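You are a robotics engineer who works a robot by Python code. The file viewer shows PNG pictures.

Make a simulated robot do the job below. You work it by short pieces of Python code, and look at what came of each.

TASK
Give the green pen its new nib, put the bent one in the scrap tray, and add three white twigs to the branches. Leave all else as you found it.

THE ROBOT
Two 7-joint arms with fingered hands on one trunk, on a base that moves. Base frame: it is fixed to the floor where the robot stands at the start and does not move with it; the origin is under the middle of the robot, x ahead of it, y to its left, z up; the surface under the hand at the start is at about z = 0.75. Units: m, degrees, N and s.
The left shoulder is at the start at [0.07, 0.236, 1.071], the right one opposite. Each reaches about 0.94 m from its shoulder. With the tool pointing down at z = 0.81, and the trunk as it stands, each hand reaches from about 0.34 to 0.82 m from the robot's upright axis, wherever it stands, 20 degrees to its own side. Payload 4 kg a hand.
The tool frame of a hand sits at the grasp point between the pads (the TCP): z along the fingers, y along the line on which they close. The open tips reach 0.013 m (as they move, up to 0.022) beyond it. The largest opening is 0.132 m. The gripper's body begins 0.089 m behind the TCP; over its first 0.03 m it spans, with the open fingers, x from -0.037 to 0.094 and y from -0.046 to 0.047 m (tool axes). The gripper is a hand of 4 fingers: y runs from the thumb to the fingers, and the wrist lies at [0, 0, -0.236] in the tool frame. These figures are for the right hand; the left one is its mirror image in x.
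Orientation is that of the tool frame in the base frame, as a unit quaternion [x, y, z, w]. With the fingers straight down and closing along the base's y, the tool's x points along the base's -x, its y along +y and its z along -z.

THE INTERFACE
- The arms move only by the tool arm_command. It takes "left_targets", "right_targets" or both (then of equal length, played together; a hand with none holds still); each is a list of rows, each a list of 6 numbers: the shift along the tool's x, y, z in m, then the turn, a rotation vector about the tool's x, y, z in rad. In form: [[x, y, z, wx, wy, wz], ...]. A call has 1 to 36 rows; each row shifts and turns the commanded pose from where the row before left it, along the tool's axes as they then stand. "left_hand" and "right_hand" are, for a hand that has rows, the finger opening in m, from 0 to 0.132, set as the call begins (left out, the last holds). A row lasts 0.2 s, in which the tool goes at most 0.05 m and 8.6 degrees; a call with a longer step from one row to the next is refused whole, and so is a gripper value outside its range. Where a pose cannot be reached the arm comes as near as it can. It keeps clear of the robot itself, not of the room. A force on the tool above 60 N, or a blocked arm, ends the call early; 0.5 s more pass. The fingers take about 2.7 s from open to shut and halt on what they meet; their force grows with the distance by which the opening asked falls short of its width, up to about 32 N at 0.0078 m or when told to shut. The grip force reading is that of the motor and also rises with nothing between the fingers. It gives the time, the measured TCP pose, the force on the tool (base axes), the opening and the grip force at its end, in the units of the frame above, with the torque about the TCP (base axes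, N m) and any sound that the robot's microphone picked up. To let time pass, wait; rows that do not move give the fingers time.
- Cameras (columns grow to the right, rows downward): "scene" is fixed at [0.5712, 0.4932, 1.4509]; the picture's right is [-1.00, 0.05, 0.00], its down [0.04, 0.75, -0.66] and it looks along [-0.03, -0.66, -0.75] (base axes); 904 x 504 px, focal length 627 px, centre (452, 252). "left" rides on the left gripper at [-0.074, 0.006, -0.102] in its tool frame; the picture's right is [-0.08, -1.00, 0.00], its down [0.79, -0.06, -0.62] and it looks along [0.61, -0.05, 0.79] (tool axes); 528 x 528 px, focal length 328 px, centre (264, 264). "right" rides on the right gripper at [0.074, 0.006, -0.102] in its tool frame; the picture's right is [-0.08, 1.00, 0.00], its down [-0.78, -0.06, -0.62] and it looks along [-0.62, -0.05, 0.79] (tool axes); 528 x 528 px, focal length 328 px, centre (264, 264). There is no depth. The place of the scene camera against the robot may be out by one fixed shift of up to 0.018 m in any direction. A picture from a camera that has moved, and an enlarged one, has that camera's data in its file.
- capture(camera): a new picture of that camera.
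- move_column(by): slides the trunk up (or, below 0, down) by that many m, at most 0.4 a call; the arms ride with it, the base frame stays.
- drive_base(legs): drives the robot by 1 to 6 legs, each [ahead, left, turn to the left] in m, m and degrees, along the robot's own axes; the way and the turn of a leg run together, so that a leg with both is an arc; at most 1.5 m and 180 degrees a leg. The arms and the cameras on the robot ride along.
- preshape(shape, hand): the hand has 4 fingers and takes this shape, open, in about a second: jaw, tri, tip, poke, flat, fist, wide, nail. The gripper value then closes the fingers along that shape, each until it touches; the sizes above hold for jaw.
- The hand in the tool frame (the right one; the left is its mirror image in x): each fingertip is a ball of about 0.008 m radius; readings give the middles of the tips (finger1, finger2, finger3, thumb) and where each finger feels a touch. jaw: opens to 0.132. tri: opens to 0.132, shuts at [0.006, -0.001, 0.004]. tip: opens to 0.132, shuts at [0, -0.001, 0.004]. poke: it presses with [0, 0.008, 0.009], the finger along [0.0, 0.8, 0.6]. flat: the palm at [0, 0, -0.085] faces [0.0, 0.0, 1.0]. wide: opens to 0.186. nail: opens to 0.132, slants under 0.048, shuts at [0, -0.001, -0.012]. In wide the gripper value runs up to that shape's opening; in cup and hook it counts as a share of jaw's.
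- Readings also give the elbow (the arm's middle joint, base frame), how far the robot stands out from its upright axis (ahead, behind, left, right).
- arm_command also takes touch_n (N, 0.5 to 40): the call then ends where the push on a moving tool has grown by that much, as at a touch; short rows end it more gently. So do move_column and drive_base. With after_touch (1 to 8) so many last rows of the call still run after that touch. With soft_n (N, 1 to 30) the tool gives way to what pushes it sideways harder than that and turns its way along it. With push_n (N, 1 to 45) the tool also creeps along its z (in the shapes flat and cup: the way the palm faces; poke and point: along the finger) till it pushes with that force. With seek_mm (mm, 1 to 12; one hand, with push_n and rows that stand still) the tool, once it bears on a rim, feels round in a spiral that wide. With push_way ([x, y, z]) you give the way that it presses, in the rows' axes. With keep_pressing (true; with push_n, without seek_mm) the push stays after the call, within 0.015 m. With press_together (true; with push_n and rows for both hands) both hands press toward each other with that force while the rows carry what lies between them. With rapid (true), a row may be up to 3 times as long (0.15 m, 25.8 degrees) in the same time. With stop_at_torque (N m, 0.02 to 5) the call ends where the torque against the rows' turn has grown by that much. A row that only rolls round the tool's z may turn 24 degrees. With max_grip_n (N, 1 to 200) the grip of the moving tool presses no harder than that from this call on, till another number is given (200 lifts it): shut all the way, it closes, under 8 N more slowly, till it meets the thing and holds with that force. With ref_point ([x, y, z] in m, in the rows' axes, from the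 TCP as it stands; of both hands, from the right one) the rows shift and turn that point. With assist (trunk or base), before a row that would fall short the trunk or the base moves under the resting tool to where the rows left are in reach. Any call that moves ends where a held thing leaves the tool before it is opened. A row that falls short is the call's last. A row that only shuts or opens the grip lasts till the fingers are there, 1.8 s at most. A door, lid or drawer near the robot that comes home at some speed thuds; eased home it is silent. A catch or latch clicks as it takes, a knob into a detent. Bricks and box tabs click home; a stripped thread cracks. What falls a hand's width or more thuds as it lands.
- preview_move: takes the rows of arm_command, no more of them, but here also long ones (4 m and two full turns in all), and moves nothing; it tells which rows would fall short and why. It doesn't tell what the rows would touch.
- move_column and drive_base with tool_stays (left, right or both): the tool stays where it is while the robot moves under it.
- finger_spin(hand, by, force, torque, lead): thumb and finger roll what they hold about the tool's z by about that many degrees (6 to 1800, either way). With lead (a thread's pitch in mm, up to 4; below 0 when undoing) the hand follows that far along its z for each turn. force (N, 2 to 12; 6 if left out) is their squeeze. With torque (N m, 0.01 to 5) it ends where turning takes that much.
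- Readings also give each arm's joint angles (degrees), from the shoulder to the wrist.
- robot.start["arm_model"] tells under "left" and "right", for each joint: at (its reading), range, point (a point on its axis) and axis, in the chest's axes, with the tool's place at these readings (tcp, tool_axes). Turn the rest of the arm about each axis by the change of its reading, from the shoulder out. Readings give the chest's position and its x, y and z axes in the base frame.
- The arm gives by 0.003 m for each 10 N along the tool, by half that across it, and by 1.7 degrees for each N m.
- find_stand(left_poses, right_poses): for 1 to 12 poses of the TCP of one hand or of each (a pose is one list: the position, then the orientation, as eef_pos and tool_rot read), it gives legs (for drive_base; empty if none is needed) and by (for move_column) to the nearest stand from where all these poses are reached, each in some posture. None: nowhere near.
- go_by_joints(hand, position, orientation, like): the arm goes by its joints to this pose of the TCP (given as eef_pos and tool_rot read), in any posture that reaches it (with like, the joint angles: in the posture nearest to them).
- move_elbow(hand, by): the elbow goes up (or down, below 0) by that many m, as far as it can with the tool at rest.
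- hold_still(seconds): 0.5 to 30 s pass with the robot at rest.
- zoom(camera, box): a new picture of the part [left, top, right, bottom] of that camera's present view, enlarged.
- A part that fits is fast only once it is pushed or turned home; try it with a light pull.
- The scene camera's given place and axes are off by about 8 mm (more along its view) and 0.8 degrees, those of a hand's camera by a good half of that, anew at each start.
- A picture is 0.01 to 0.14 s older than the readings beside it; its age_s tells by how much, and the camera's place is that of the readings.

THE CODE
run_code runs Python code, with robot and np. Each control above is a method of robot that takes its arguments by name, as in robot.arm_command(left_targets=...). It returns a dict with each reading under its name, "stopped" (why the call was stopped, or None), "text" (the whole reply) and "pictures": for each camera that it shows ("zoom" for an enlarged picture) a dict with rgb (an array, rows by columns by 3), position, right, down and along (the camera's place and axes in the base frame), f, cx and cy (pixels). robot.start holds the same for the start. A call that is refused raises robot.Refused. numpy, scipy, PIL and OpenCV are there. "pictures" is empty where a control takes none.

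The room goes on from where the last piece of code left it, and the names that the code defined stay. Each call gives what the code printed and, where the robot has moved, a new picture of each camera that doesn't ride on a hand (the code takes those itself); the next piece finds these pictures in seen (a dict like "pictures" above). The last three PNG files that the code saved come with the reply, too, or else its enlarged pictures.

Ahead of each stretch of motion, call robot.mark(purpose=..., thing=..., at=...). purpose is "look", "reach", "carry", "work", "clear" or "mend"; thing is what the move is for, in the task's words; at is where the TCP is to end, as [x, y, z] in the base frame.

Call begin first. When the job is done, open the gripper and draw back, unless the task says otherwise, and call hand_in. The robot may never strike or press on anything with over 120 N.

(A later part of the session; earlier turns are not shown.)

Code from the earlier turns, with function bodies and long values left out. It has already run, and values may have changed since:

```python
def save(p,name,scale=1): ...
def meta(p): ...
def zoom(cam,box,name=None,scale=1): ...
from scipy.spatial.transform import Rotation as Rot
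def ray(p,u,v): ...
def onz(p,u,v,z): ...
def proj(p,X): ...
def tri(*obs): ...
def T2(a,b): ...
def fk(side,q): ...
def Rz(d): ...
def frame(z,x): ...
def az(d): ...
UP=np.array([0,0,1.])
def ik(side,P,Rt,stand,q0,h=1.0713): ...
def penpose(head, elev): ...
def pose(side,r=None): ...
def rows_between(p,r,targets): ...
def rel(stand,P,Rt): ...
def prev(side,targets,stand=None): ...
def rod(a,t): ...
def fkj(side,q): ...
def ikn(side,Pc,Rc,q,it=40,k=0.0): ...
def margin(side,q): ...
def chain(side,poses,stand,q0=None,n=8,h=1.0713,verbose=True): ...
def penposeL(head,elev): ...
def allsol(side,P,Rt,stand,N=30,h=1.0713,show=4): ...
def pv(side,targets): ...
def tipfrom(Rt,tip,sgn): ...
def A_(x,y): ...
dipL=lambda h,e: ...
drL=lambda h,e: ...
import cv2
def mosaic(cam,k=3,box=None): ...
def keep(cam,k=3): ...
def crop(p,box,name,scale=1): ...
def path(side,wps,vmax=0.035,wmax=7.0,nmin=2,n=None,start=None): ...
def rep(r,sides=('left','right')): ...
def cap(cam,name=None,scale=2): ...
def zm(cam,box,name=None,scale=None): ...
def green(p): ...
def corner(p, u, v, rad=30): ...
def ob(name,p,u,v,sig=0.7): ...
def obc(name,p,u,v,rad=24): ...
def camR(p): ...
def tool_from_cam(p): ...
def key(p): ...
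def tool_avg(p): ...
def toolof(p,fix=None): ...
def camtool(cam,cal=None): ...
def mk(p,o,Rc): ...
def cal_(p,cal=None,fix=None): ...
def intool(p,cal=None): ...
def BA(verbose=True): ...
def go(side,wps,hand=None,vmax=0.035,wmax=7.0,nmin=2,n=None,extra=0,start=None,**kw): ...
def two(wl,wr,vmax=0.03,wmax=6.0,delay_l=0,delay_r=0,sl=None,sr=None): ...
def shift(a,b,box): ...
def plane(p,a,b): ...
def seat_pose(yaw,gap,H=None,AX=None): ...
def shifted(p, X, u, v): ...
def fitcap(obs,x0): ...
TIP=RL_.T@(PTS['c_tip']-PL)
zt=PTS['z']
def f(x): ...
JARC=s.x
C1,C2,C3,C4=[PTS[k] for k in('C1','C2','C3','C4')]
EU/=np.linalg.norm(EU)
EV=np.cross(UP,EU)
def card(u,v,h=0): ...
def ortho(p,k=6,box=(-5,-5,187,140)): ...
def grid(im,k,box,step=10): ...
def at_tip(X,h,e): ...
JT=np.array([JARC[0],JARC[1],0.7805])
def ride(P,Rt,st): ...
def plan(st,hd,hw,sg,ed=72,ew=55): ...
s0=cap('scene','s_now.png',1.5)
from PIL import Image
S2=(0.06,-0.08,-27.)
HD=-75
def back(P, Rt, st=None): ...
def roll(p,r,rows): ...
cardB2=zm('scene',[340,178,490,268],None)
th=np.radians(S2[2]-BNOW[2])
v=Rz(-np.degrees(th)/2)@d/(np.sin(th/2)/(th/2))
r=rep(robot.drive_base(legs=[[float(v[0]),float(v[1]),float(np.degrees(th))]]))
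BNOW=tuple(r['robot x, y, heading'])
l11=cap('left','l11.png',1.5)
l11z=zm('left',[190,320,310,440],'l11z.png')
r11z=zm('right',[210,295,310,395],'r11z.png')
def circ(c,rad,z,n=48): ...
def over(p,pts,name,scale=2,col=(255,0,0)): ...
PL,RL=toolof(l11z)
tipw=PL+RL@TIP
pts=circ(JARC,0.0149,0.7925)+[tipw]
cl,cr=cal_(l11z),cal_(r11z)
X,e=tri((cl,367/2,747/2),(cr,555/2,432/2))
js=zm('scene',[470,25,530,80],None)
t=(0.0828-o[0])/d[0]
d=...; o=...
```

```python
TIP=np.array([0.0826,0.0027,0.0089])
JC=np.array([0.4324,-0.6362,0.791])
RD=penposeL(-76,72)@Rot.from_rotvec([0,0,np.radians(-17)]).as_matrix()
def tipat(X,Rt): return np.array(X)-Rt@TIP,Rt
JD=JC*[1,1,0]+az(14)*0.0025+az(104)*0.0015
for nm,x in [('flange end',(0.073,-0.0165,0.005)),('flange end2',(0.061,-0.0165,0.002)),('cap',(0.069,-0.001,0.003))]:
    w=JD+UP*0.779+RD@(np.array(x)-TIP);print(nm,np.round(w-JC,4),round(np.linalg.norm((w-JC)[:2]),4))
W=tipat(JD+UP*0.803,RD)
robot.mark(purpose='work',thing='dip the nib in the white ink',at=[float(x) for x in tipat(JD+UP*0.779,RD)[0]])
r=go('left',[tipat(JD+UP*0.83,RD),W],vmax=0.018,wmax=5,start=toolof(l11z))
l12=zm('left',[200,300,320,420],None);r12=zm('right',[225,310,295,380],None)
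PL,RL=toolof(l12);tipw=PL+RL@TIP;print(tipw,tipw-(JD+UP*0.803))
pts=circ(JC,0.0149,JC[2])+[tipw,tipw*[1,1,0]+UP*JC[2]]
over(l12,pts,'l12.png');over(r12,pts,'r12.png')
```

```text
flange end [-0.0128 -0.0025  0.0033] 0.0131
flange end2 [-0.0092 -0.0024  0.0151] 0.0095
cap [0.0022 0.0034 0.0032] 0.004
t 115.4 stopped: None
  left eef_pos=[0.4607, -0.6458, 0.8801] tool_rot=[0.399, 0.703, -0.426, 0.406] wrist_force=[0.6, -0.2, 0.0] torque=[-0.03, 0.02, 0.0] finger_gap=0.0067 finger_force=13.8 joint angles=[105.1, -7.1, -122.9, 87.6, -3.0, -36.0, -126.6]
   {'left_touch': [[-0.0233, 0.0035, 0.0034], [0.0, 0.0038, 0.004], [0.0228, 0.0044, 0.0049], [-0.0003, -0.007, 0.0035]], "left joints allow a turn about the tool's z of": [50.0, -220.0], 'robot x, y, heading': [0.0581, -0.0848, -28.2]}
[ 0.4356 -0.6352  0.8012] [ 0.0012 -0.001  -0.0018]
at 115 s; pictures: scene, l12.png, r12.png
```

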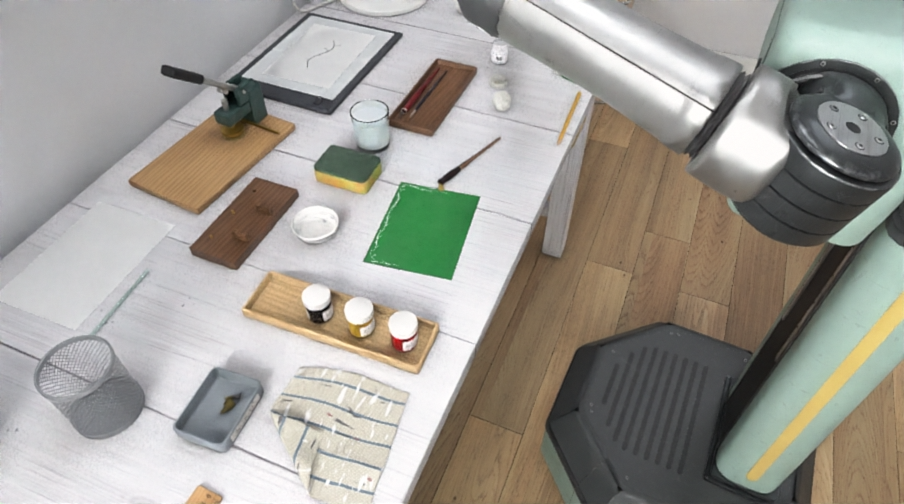

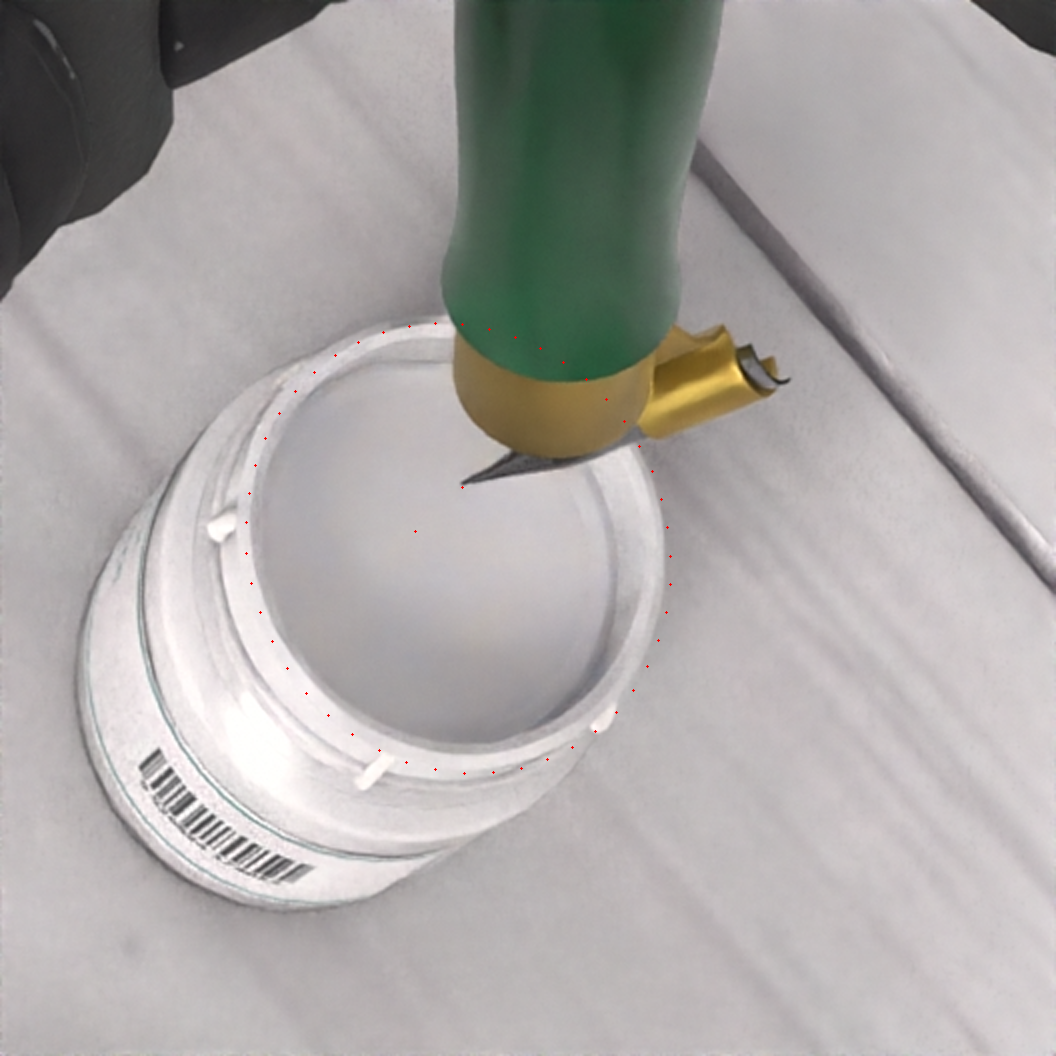

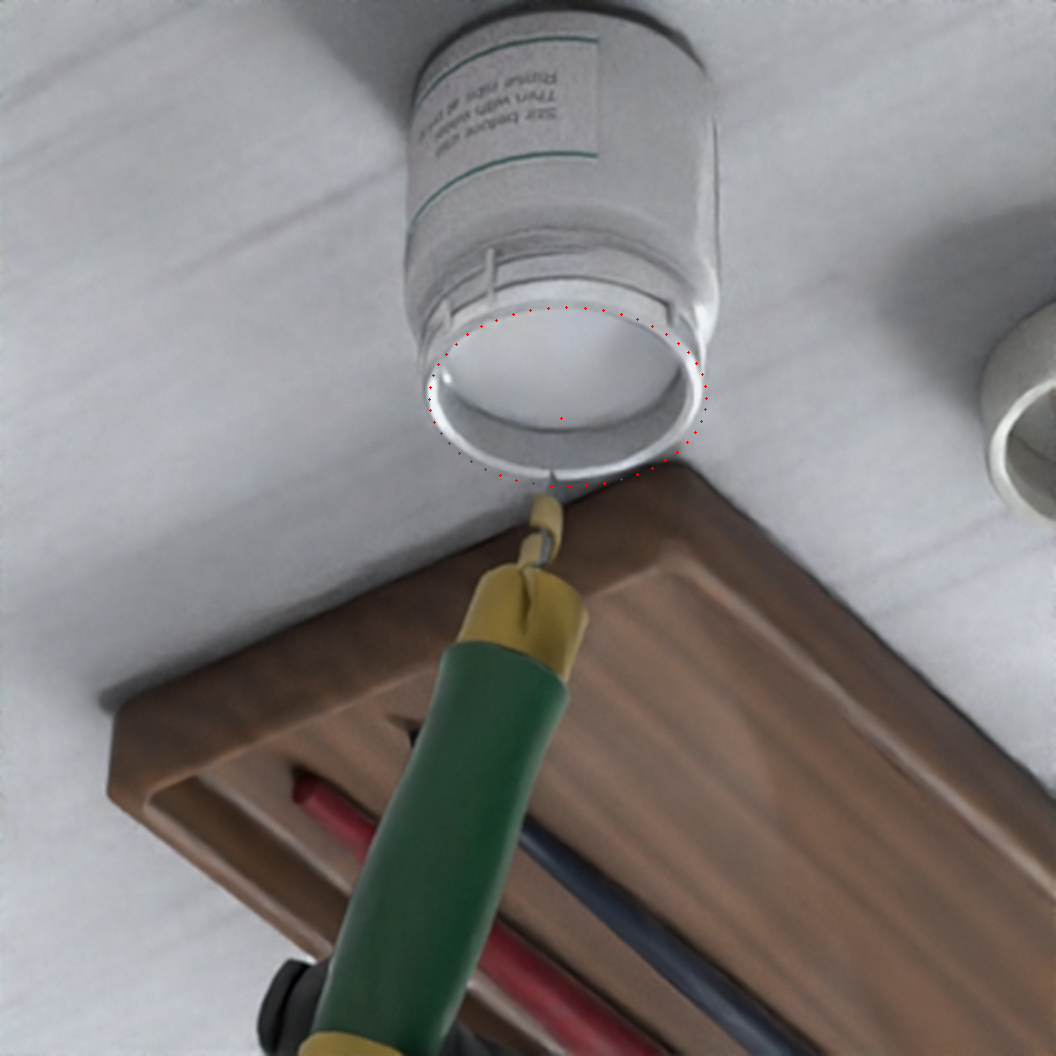

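```python
PL,RL=toolof(l12)
r=go('left',[(PL+UP*(-0.0222),RL)],vmax=0.006,start=(PL,RL),touch_n=2.0)
l13=zm('left',[215,305,315,405],None);r13=zm('right',[235,305,290,360],None)
PL,RL=toolof(l13);tipw=PL+RL@TIP;print(tipw)
pts=circ(JC,0.0149,JC[2])+[tipw]
over(l13,pts,'l13.png');over(r13,pts,'r13.png')
print(shift(js,zm('scene',[470,25,530,80],'js13.png'),(365,260,535,365)))
```

```text
t 117.1 stopped: None
  left eef_pos=[0.4588, -0.6439, 0.859] tool_rot=[0.399, 0.703, -0.426, 0.406] wrist_force=[0.1, -0.1, -0.6] torque=[-0.03, 0.01, 0.01] finger_gap=0.0067 finger_force=13.5 joint angles=[103.1, -7.9, -124.9, 86.7, -0.4, -37.0, -127.8]
   {'left_touch': [[-0.0234, 0.0028, 0.0027], [0.0, 0.0037, 0.0035], [0.0224, 0.0036, 0.0048], [-0.0003, -0.007, 0.0036]], "left joints allow a turn about the tool's z of": [50.0, -220.0], 'robot x, y, heading': [0.0581, -0.0848, -28.2]}
[ 0.4339 -0.634   0.7798]
(np.float32(0.01), np.float32(0.01), 0.998)
at 117 s; pictures: scene, l13.png, r13.png, js13.png
```

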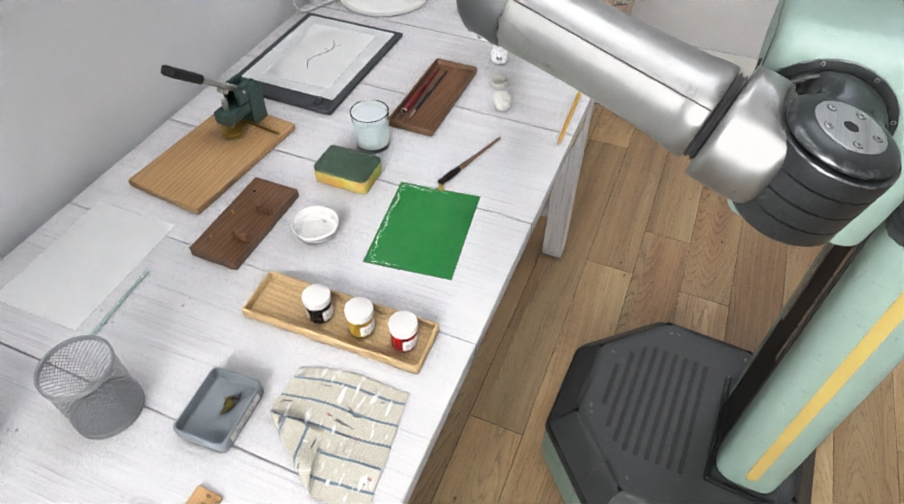

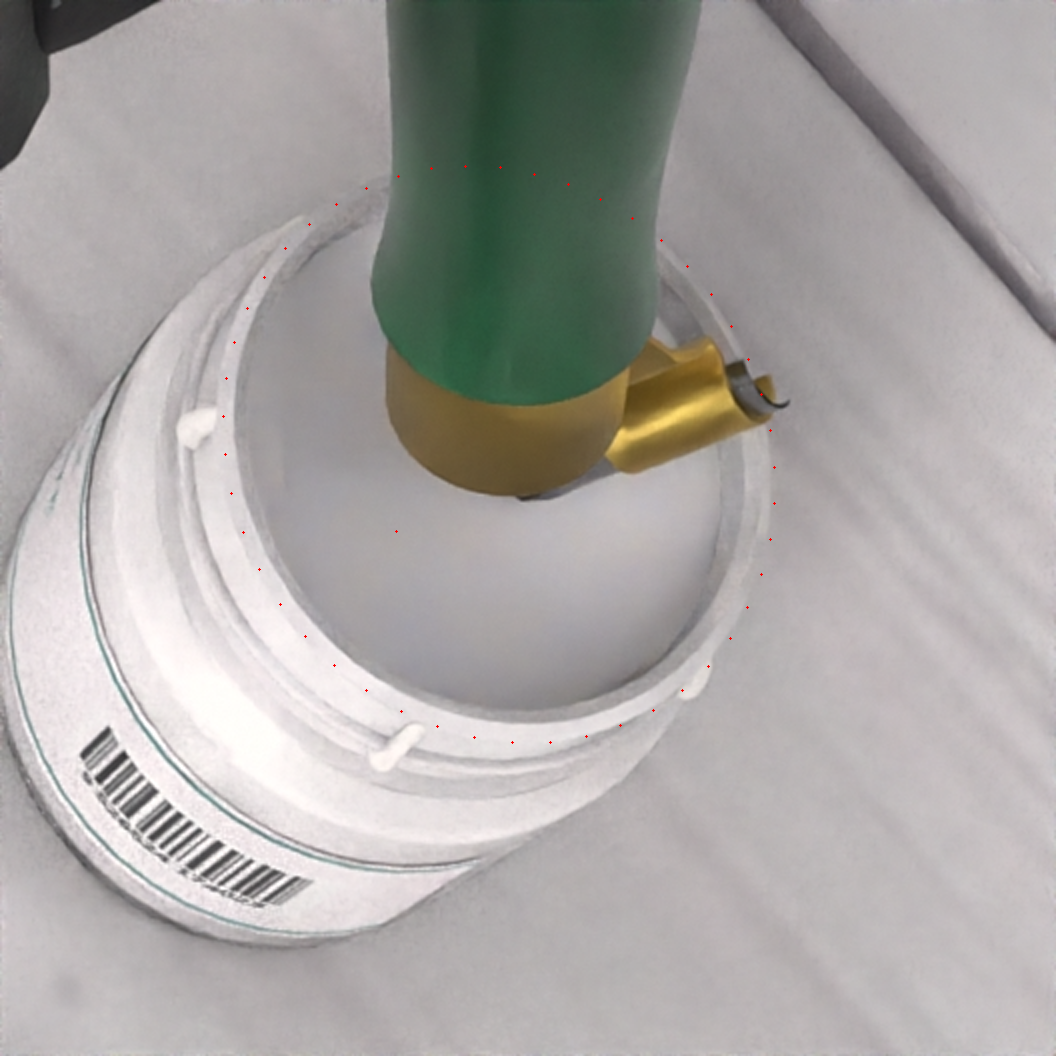

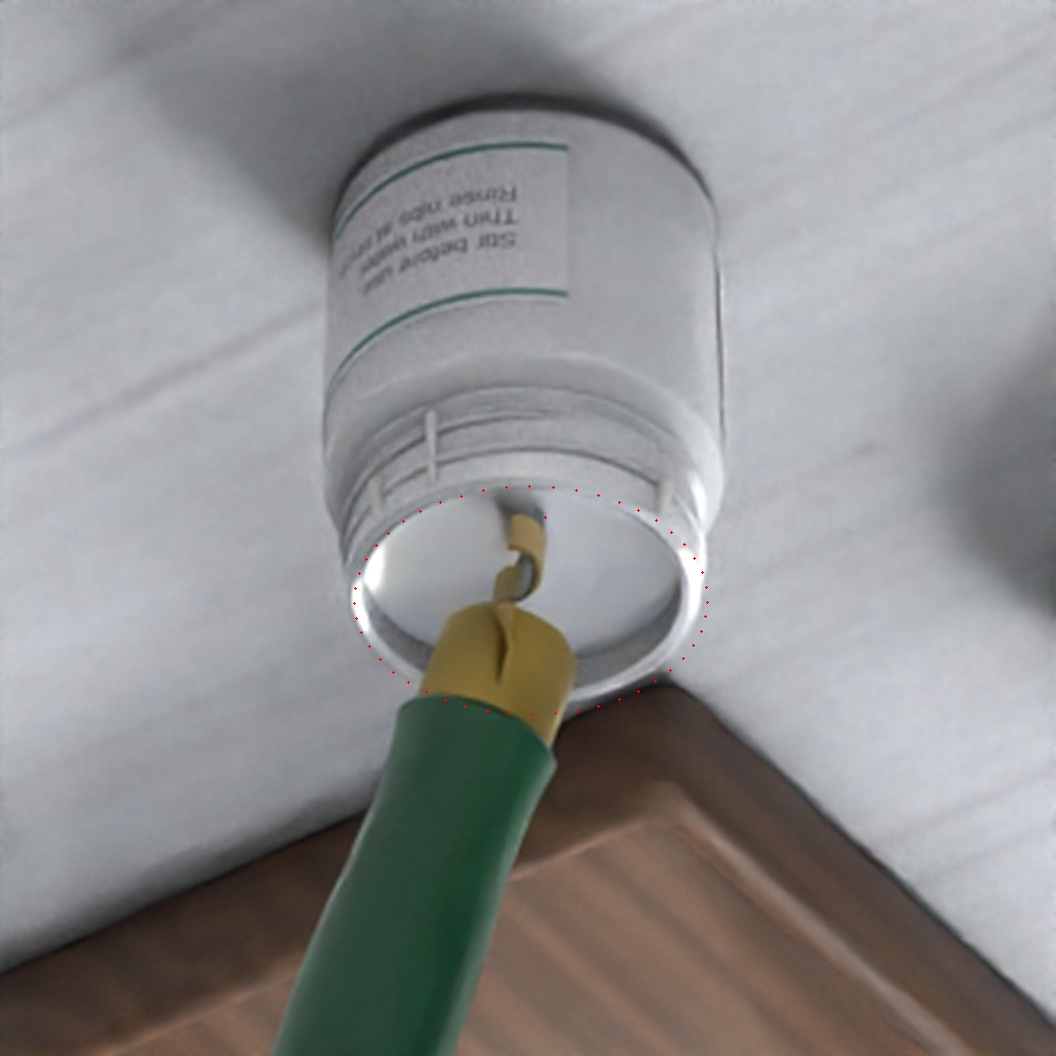

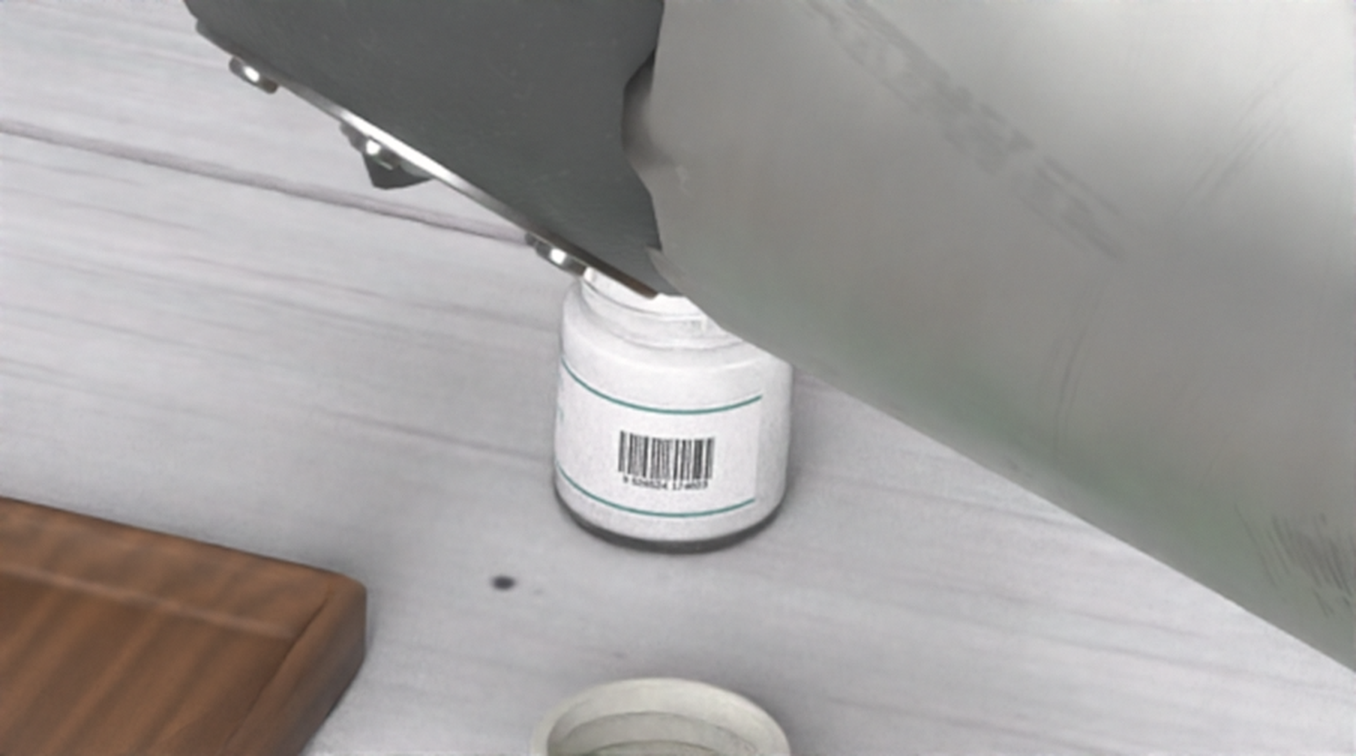

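```python
PL,RL=toolof(l13)
robot.mark(purpose='carry',thing='inked green pen out of the jar',at=[float(x) for x in PL+UP*0.045])
r=go('left',[(PL+UP*0.045,RL)],vmax=0.012,start=(PL,RL))
l14=zm('left',[240,332,296,388],'l14.png');r14=zm('right',[235,335,285,385],'r14.png')
```

```text
t 118.7 stopped: None
  left eef_pos=[0.4612, -0.6454, 0.9053] tool_rot=[0.399, 0.703, -0.426, 0.406] wrist_force=[-0.2, -0.7, -0.2] torque=[-0.02, 0.01, 0.02] finger_gap=0.0067 finger_force=13.9 joint angles=[107.2, -5.9, -120.4, 88.7, -6.0, -35.0, -125.3]
   {'left_touch': [[-0.0226, 0.0037, 0.0032], [-0.0009, 0.0045, 0.0046], [0.0234, 0.0044, 0.0042], [0.0001, -0.0069, 0.0029]], "left joints allow a turn about the tool's z of": [60.0, -220.0], 'robot x, y, heading': [0.0581, -0.0848, -28.2]}
at 119 s; pictures: scene, l14.png, r14.png
```

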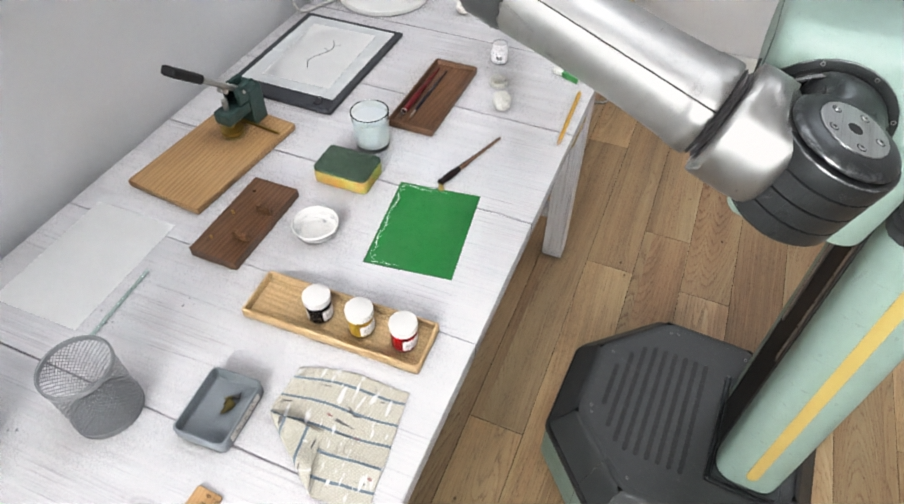

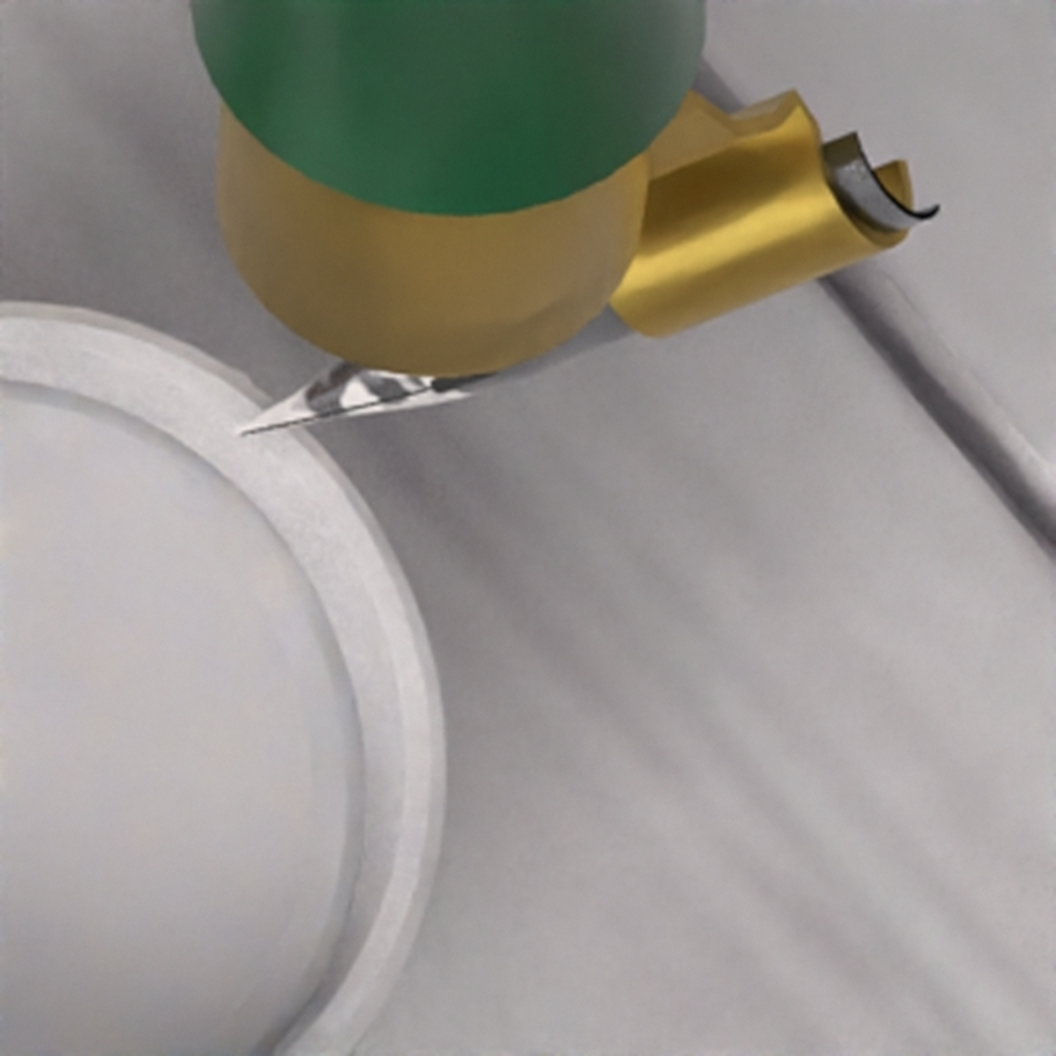

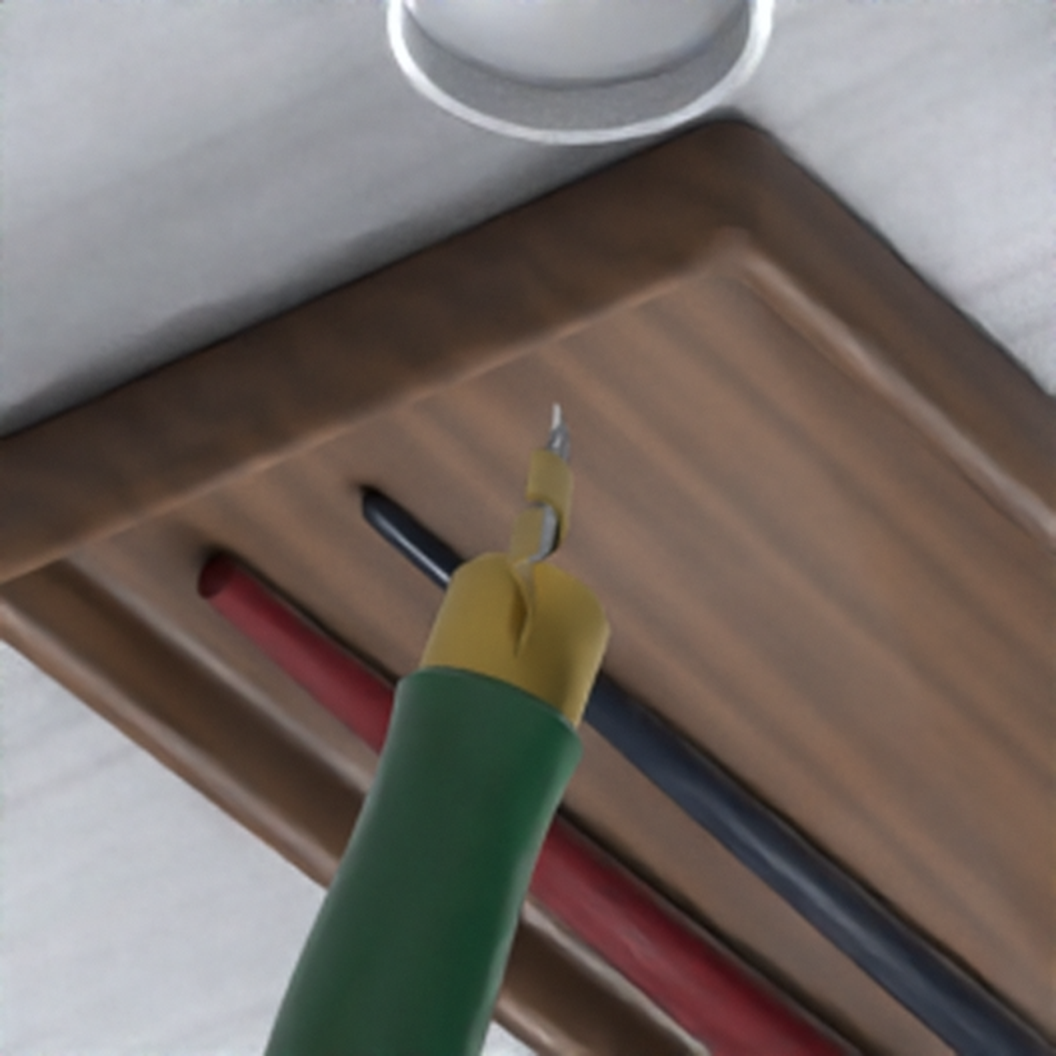

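```python
o,d=ray(intool(l14),241/2,434/2);print('tip',o+d*((TIP-o)@d)/(d@d))
RW=penposeL(-40,56)
PL,RL=toolof(l14)
def sl(Ra,Rb,t): return Ra@Rot.from_rotvec(t*Rot.from_matrix(Ra.T@Rb).as_rotvec()).as_matrix()
A0=PL+RL@TIP;A1=card(129.5,8.2,0.009)
wps=[tipat((A0*0.65+A1*0.35)*[1,1,0]+UP*0.832,sl(RL,RW,0.4)),tipat((A0*0.06+A1*0.94)*[1,1,0]+UP*0.795,sl(RL,RW,0.95)),tipat(A1+UP*0.012,RW),tipat(A1,RW)]
rows=path('left',wps,0.033,6,start=(PL,RL));print(len(rows))
print(robot.preview_move(left_targets=rows)['text'].split('\n')[0])
for p,r_ in roll(PL,RL,rows): print(np.round(p+r_@TIP,3),end=' ')
```

```text
tip [0.0825 0.0026 0.009 ]
17
every row is in reach
[ 0.442 -0.625  0.827] [ 0.452 -0.603  0.829] [ 0.466 -0.574  0.83 ] [ 0.48  -0.545  0.831] [ 0.494 -0.516  0.832] [ 0.507 -0.487  0.832] [ 0.521 -0.459  0.832] [ 0.535 -0.429  0.83 ] [ 0.55  -0.399  0.828] [ 0.564 -0.37   0.824] [ 0.578 -0.341  0.819] [ 0.591 -0.312  0.814] [ 0.604 -0.285  0.807] [ 0.616 -0.26   0.799] [ 0.628 -0.235  0.788] [ 0.634 -0.222  0.77 ] [ 0.634 -0.222  0.759]
at 119 s; pictures: scene
```

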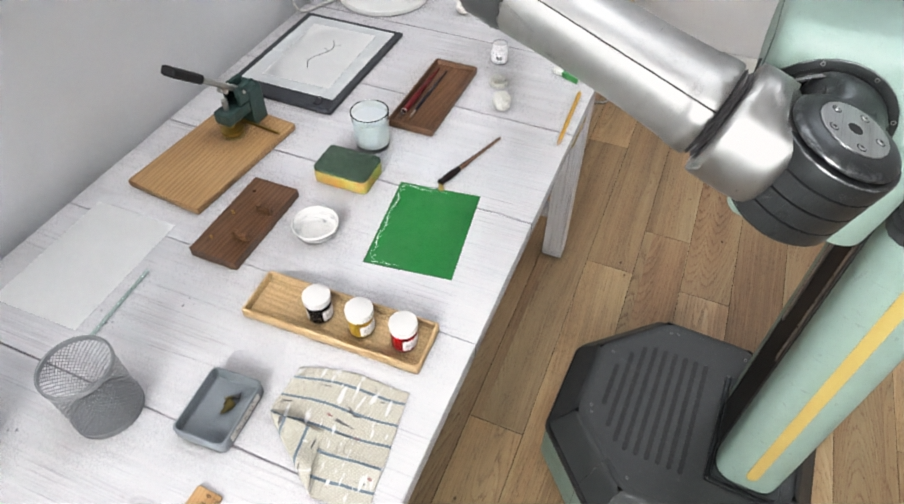

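```python
DN=RW.T@(-UP)
def trow(v,Rt=None): return [float(x) for x in (RW if Rt is None else Rt).T@np.array(v)]+[0.,0.,0.]
wps=wps[:2]+[tipat(card(129.5,8.2,0.019),RW)]
rows=path('left',wps,0.031,6,start=(PL,RL))+[trow(-UP*h) for h in (0.006,0.0035,0.0015)]
robot.mark(purpose='carry',thing='green pen to the branches on the card',at=[float(x) for x in tipat(card(129.5,8.2,0.008),RW)[0]])
r=rep(robot.arm_command(left_targets=rows),('left',))
l15=zm('left',[195,300,335,440],None)
PL,RL=toolof(l15);tipw=PL+RL@TIP;print(tipw,tipw-card(129.5,8.2))
def cuv(X): d=np.array(X)-C3;return np.round([d@EU*1000,-d@EV*1000,(X[2]-zt)*1000],2)
print(cuv(tipw))
over(l15,[tipw,card(129.5,8.2),tipw*[1,1,0]+UP*zt]+[card(u,0) for u in range(100,181,5)],'l15.png')
u,v=proj(cal_(s0),tipw);s15=zm('scene',[u-30,v-20,u+30,v+14],None)
over(s15,[tipw,card(129.5,8.2)],'s15.png',1.5)
```

```text
t 123.0 stopped: None
  left eef_pos=[0.6596, -0.2495, 0.8312] tool_rot=[0.302, 0.83, -0.162, 0.44] wrist_force=[-0.1, -0.6, -0.3] torque=[-0.04, 0.0, 0.02] finger_gap=0.0067 finger_force=14.3 joint angles=[111.0, 45.6, -125.3, 127.6, -33.4, -49.0, -129.5]
   {'left_touch': [[-0.0235, 0.0024, 0.003], [0.0004, 0.0036, 0.0034], [0.0224, 0.0037, 0.005], [0.0002, -0.0073, 0.0029]], "left joints allow a turn about the tool's z of": [50.0, -320.0], 'robot x, y, heading': [0.0581, -0.0848, -28.2]}
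[ 0.633  -0.2224  0.7572] [-0.0009 -0.0002  0.007 ]
[129.98   9.04   6.97]
at 123 s; pictures: scene, l15.png, s15.png
```

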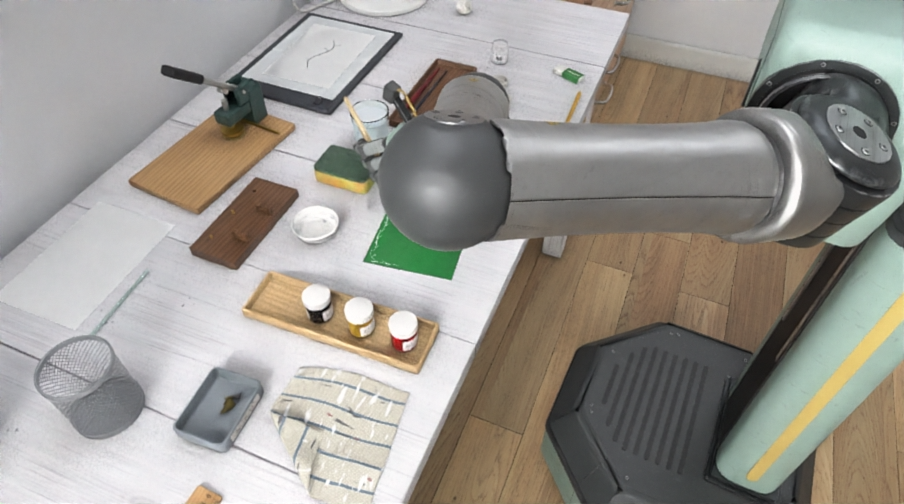

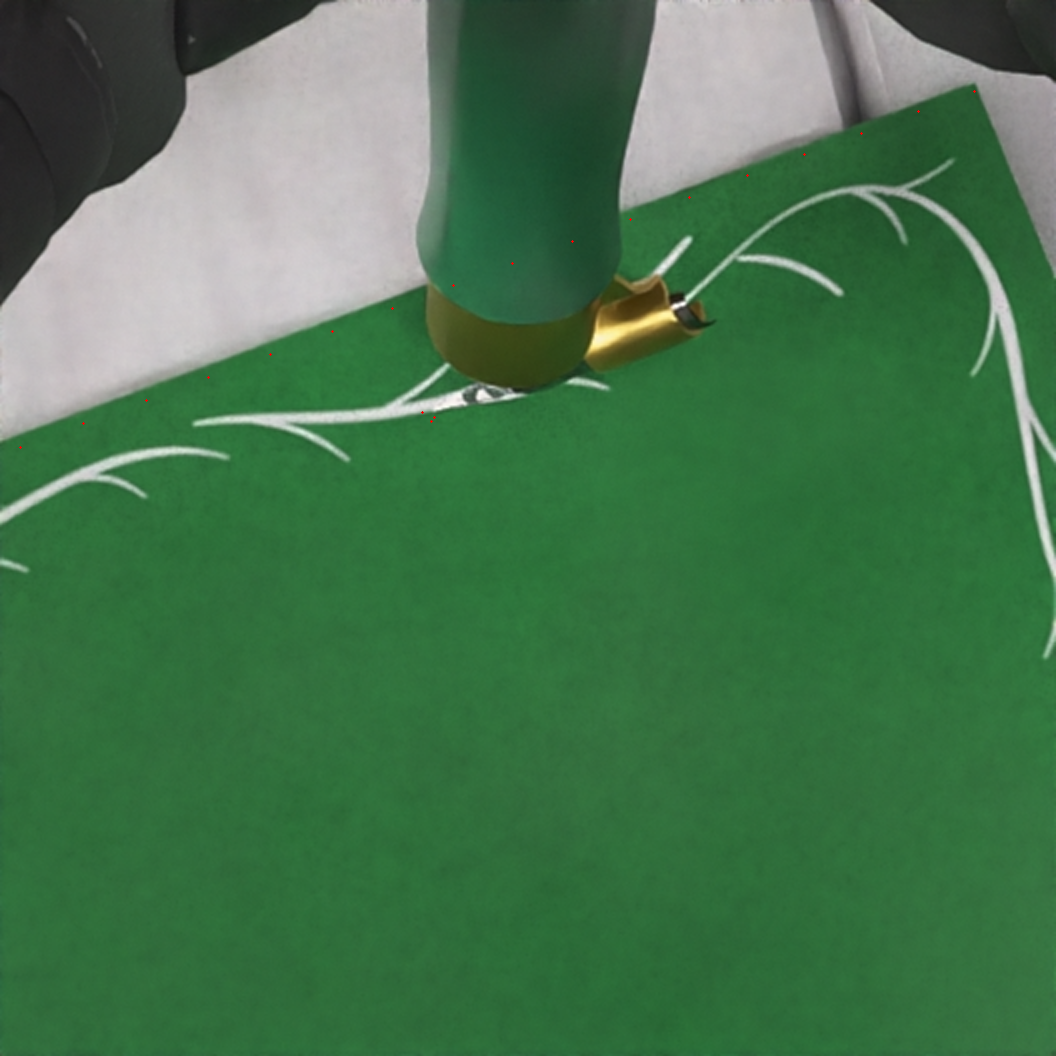

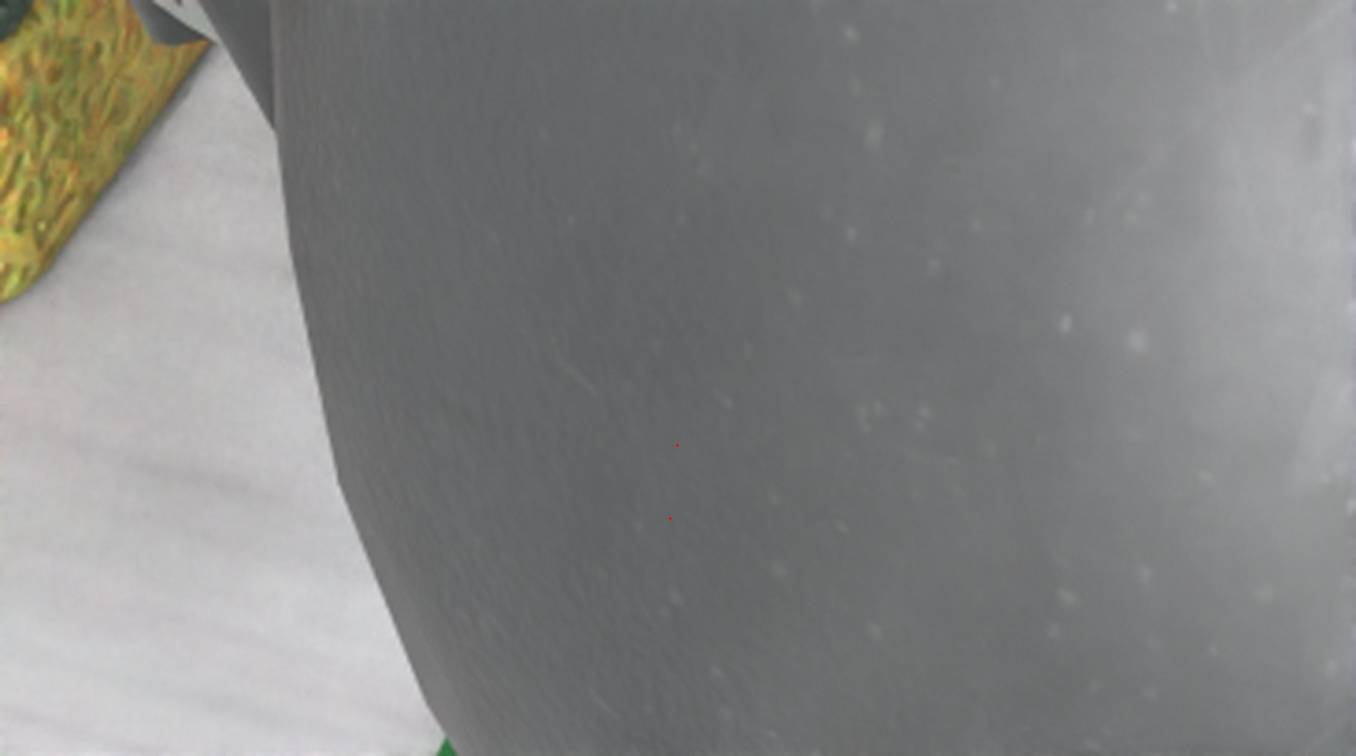

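```python
from scipy.optimize import least_squares
from scipy.ndimage import map_coordinates,gaussian_filter
KB=8;BB=(-5,-5,187,70)
def white(im):
    f=im.astype(np.float32);return np.clip((f[...,0]/(f[...,1]+1)-0.45)/0.5,0,1)
REF=gaussian_filter(white(ortho(cardB2,KB,BB)),1.5)
def reg(p,excl=(),show=None):
    P,Rt=toolof(p);ct=intool(p)
    W=gaussian_filter(white(p['rgb']),1.5);H,Wd=W.shape
    yy,xx=np.mgrid[2:H-2:2,2:Wd-2:2];xx=xx.ravel();yy=yy.ravel()
    nat=np.c_[xx+.5,yy+.5];D=ct['along'][None]+(nat[:,:1]-ct['cx'])/ct['f']*ct['right']+(nat[:,1:]-ct['cy'])/ct['f']*ct['down']
    # mask the pen and fingers, in tool directions
    Q=ct['position']+D*((TIP-ct['position'])@ct['along'])
    full=intool(l11);uv=np.array([proj(full,q) for q in Q[:1]]);dd=Q-full['position'];U=full['cx']+full['f']*(dd@full['right'])/(dd@full['along']);V=full['cy']+full['f']*(dd@full['down'])/(dd@full['along'])
    m=~(((U>247)&(U<294)&(V<359))|((U<222)&(V<345))|((U>305)&(V<320))|(U<175)|(U>372)|(V>470))
    def uvs(x):
        R2=Rot.from_rotvec([0,0,x[3]/100]).as_matrix()@Rt;o=P+x[:3]/1000+R2@ct['position'];d=D@R2.T;X=o+d*((zt-o[2])/d[:,2])[:,None]-C3;return X@EU*1000,-X@EV*1000
    u,v=uvs(np.zeros(4));m&=(u>-3)&(u<184)&(v>-3)&(v<45)
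    for (u0,v0,u1,v1) in excl: m&=~((u>u0)&(u<u1)&(v>v0)&(v<v1))
    obs=W[yy,xx][m]
    def f(x):
        u,v=uvs(x);return map_coordinates(REF,[(v[m]-BB[1])*KB,(u[m]-BB[0])*KB],order=1,mode='nearest')-obs
    s=least_squares(f,np.zeros(4),diff_step=None,loss='soft_l1',f_scale=0.2,x_scale=1.0,jac='3-point',max_nfev=40) if False else None
    x=np.zeros(4)
    for it in range(25):
        r0=f(x);J=np.array([(f(x+e)-f(x-e))/0.2 for e in np.eye(4)*0.1]).T;w=1/np.sqrt(1+(r0/0.25)**2)
        x=x-np.linalg.lstsq(J*w[:,None],r0*w,rcond=None)[0]
    R2=Rot.from_rotvec([0,0,x[3]/100]).as_matrix()@Rt;P2=P+x[:3]/1000
    print('reg',np.round(x,2),'rms',round(float(f(x).std()),3),'tip',cuv(P2+R2@TIP),'model',cuv(P+Rt@TIP))
    c2=mk(p,P2+R2@ct['position'],R2@camR(ct));c2['raw']=1;c2['rgb']=p['rgb']
    return P2,R2,c2
P2,R2,c2=reg(l15)
bx=(95,-5,187,45);Image.fromarray(np.vstack([grid(ortho(c2,12,bx),12,bx),grid(ortho(cardB2,12,bx),12,bx)])).save('o15.png')
l15z=zm('left',[235,328,295,388],'l15z.png');print(proj(intool(l15z),TIP)*2)
```

```text
reg [-0.85 -0.85 -1.45  0.36] rms 0.038 tip [131.17   9.67   5.53] model [129.98   9.04   6.97]
[308.187  480.7562]
at 123 s; pictures: o15.png, l15z.png
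```

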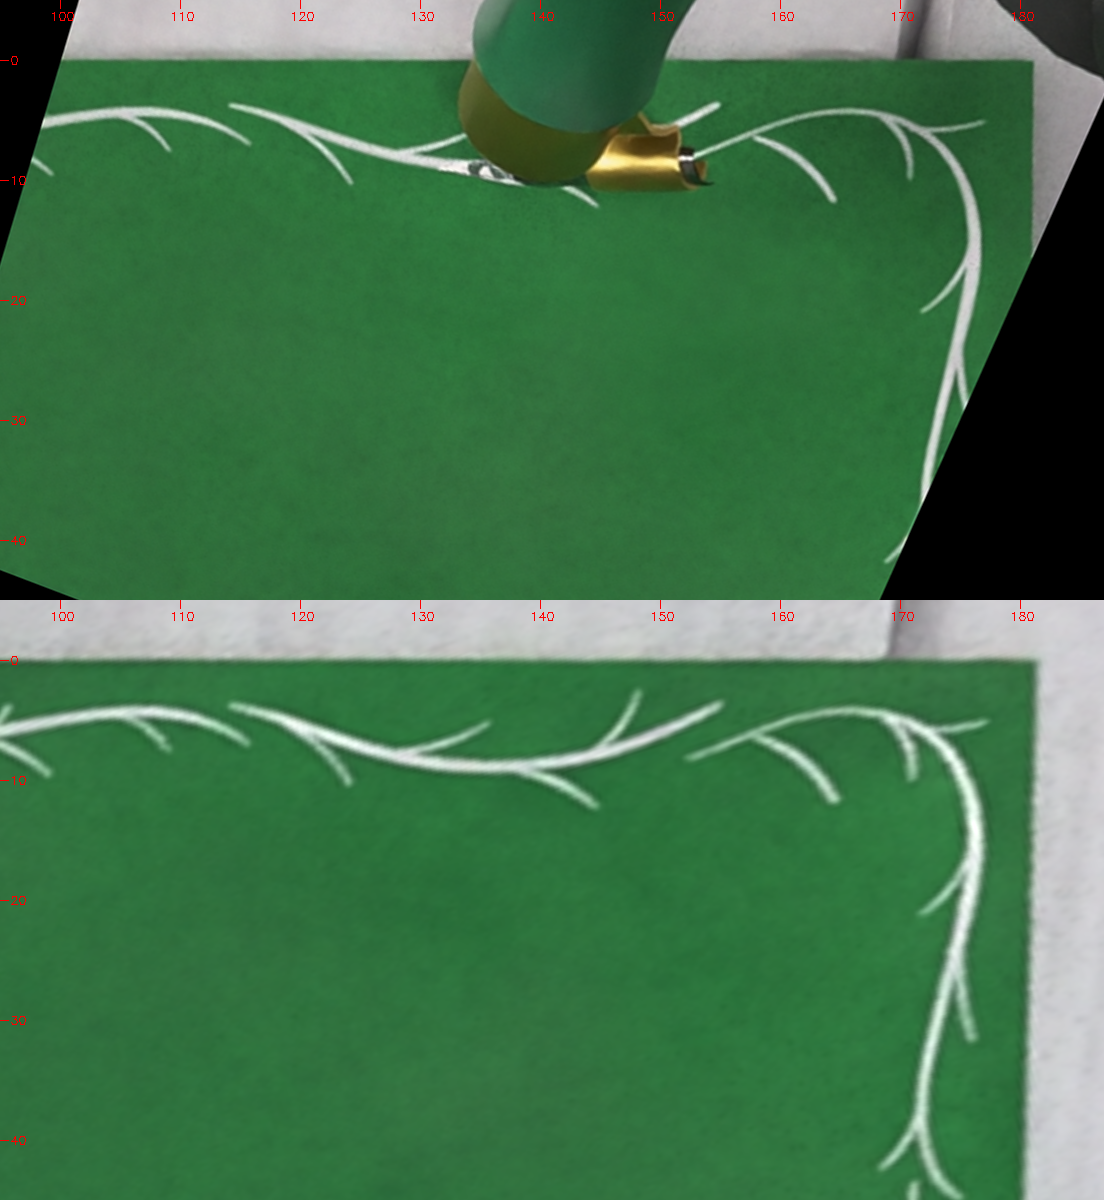

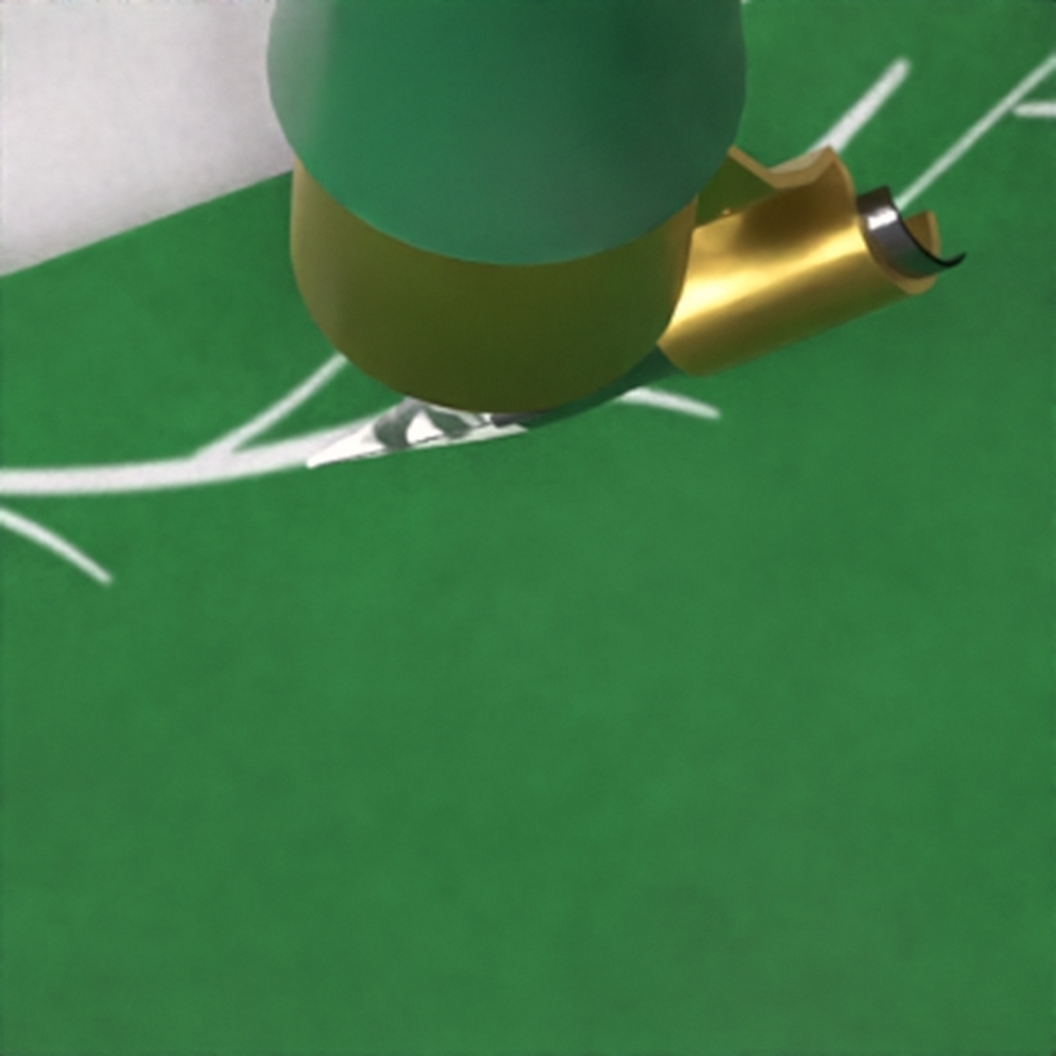

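```python
o,d=ray(intool(l15z),307/2,465/2);TIP=o+d*((TIP-o)@d)/(d@d);print(TIP,cuv(P2+R2@TIP))
def crow(du,dv,dh): return trow((EU*du-EV*dv+UP*dh)/1000)
t0=cuv(P2+R2@TIP);du,dv=129.8-t0[0],8.2-t0[1]
rows=[crow(du*0.6,dv*0.6,-1.6),crow(du*0.4,dv*0.4,-1.2),crow(0,0,-0.7)]+[crow(0,0,-0.4)]*9+[[0.]*6]*3
robot.mark(purpose='work',thing='draw the first white twig',at=[float(x) for x in tipat(card(138,18),RW)[0]])
r=rep(robot.arm_command(left_targets=rows,touch_n=1.0,after_touch=3),('left',))
print(r['text'][:600])
l16=zm('left',[195,300,335,440],None);P2,R2,c2=reg(l16)
l16z=zm('left',[235,328,295,388],'l16z.png');print(proj(intool(l16z),TIP)*2)
```

```text
[0.0823 0.0028 0.0093] [131.28   9.22   5.54]
t 126.7 stopped: None
  left eef_pos=[0.6621, -0.2468, 0.8245] tool_rot=[0.302, 0.83, -0.162, 0.44] wrist_force=[-0.1, -0.4, 0.5] torque=[0.01, -0.04, 0.02] finger_gap=0.0074 finger_force=14.4 joint angles=[110.2, 46.1, -125.8, 127.4, -31.6, -49.5, -131.3]
   {'left_mean force': [0.13, 0.39, -0.28], 'left_touch': [[-0.0235, 0.0038, 0.0018], [0.0008, 0.0038, 0.004], [0.0223, 0.0043, 0.0049], [-0.0003, -0.0071, 0.0028]], 'right_mean force': [-0.21, -0.03, 0.21], "left joints allow a turn about the tool's z of": [50.0, -360.0], 'a touch in row 13; it went on from row 14': '', 'robot x, y, heading': [0.0581, -0.0848, -28.2]}
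time_s: 126.7
left_eef_pos: [0.6621, -0.2468, 0.8245]
left_tool_rot: [0.302, 0.83, -0.162, 0.44]
left_wrist_force: [-0.1, -0.4, 0.5]
left_mean force: [0.13, 0.39, -0.28]
left_torque: [0.01, -0.04, 0.02]
left_finger_gap: 0.0074
left_finger_force: 14.4
left_shape: jaw
left_fingertips: [[-0.0232, 0.0093, 0.0053], [0.0004, 0.0103, 0.0054], [0.0235, 0.0102, 0.0061], [0.0002, -0.0128, 0.0039]]
left_touch: [[-0.0235, 0.0038, 0.0018], [0.0008, 0.0038, 0.004], [0.0223, 0.0043, 0.0049], [-0.0003, -0.0071, 0.0028]]
left_joint angles: [110.2, 46.1, -125.8, 127.4, -31.6, -49.5, -131.3]
left_elbow: [0.5598,
reg [-1.47 -0.85  0.2   0.38] rms 0.032 tip [129.06   9.01   0.99] model [127.68   7.8    0.8 ]
[306.8249 465.7388]
at 127 s; pictures: scene, l16z.png
```

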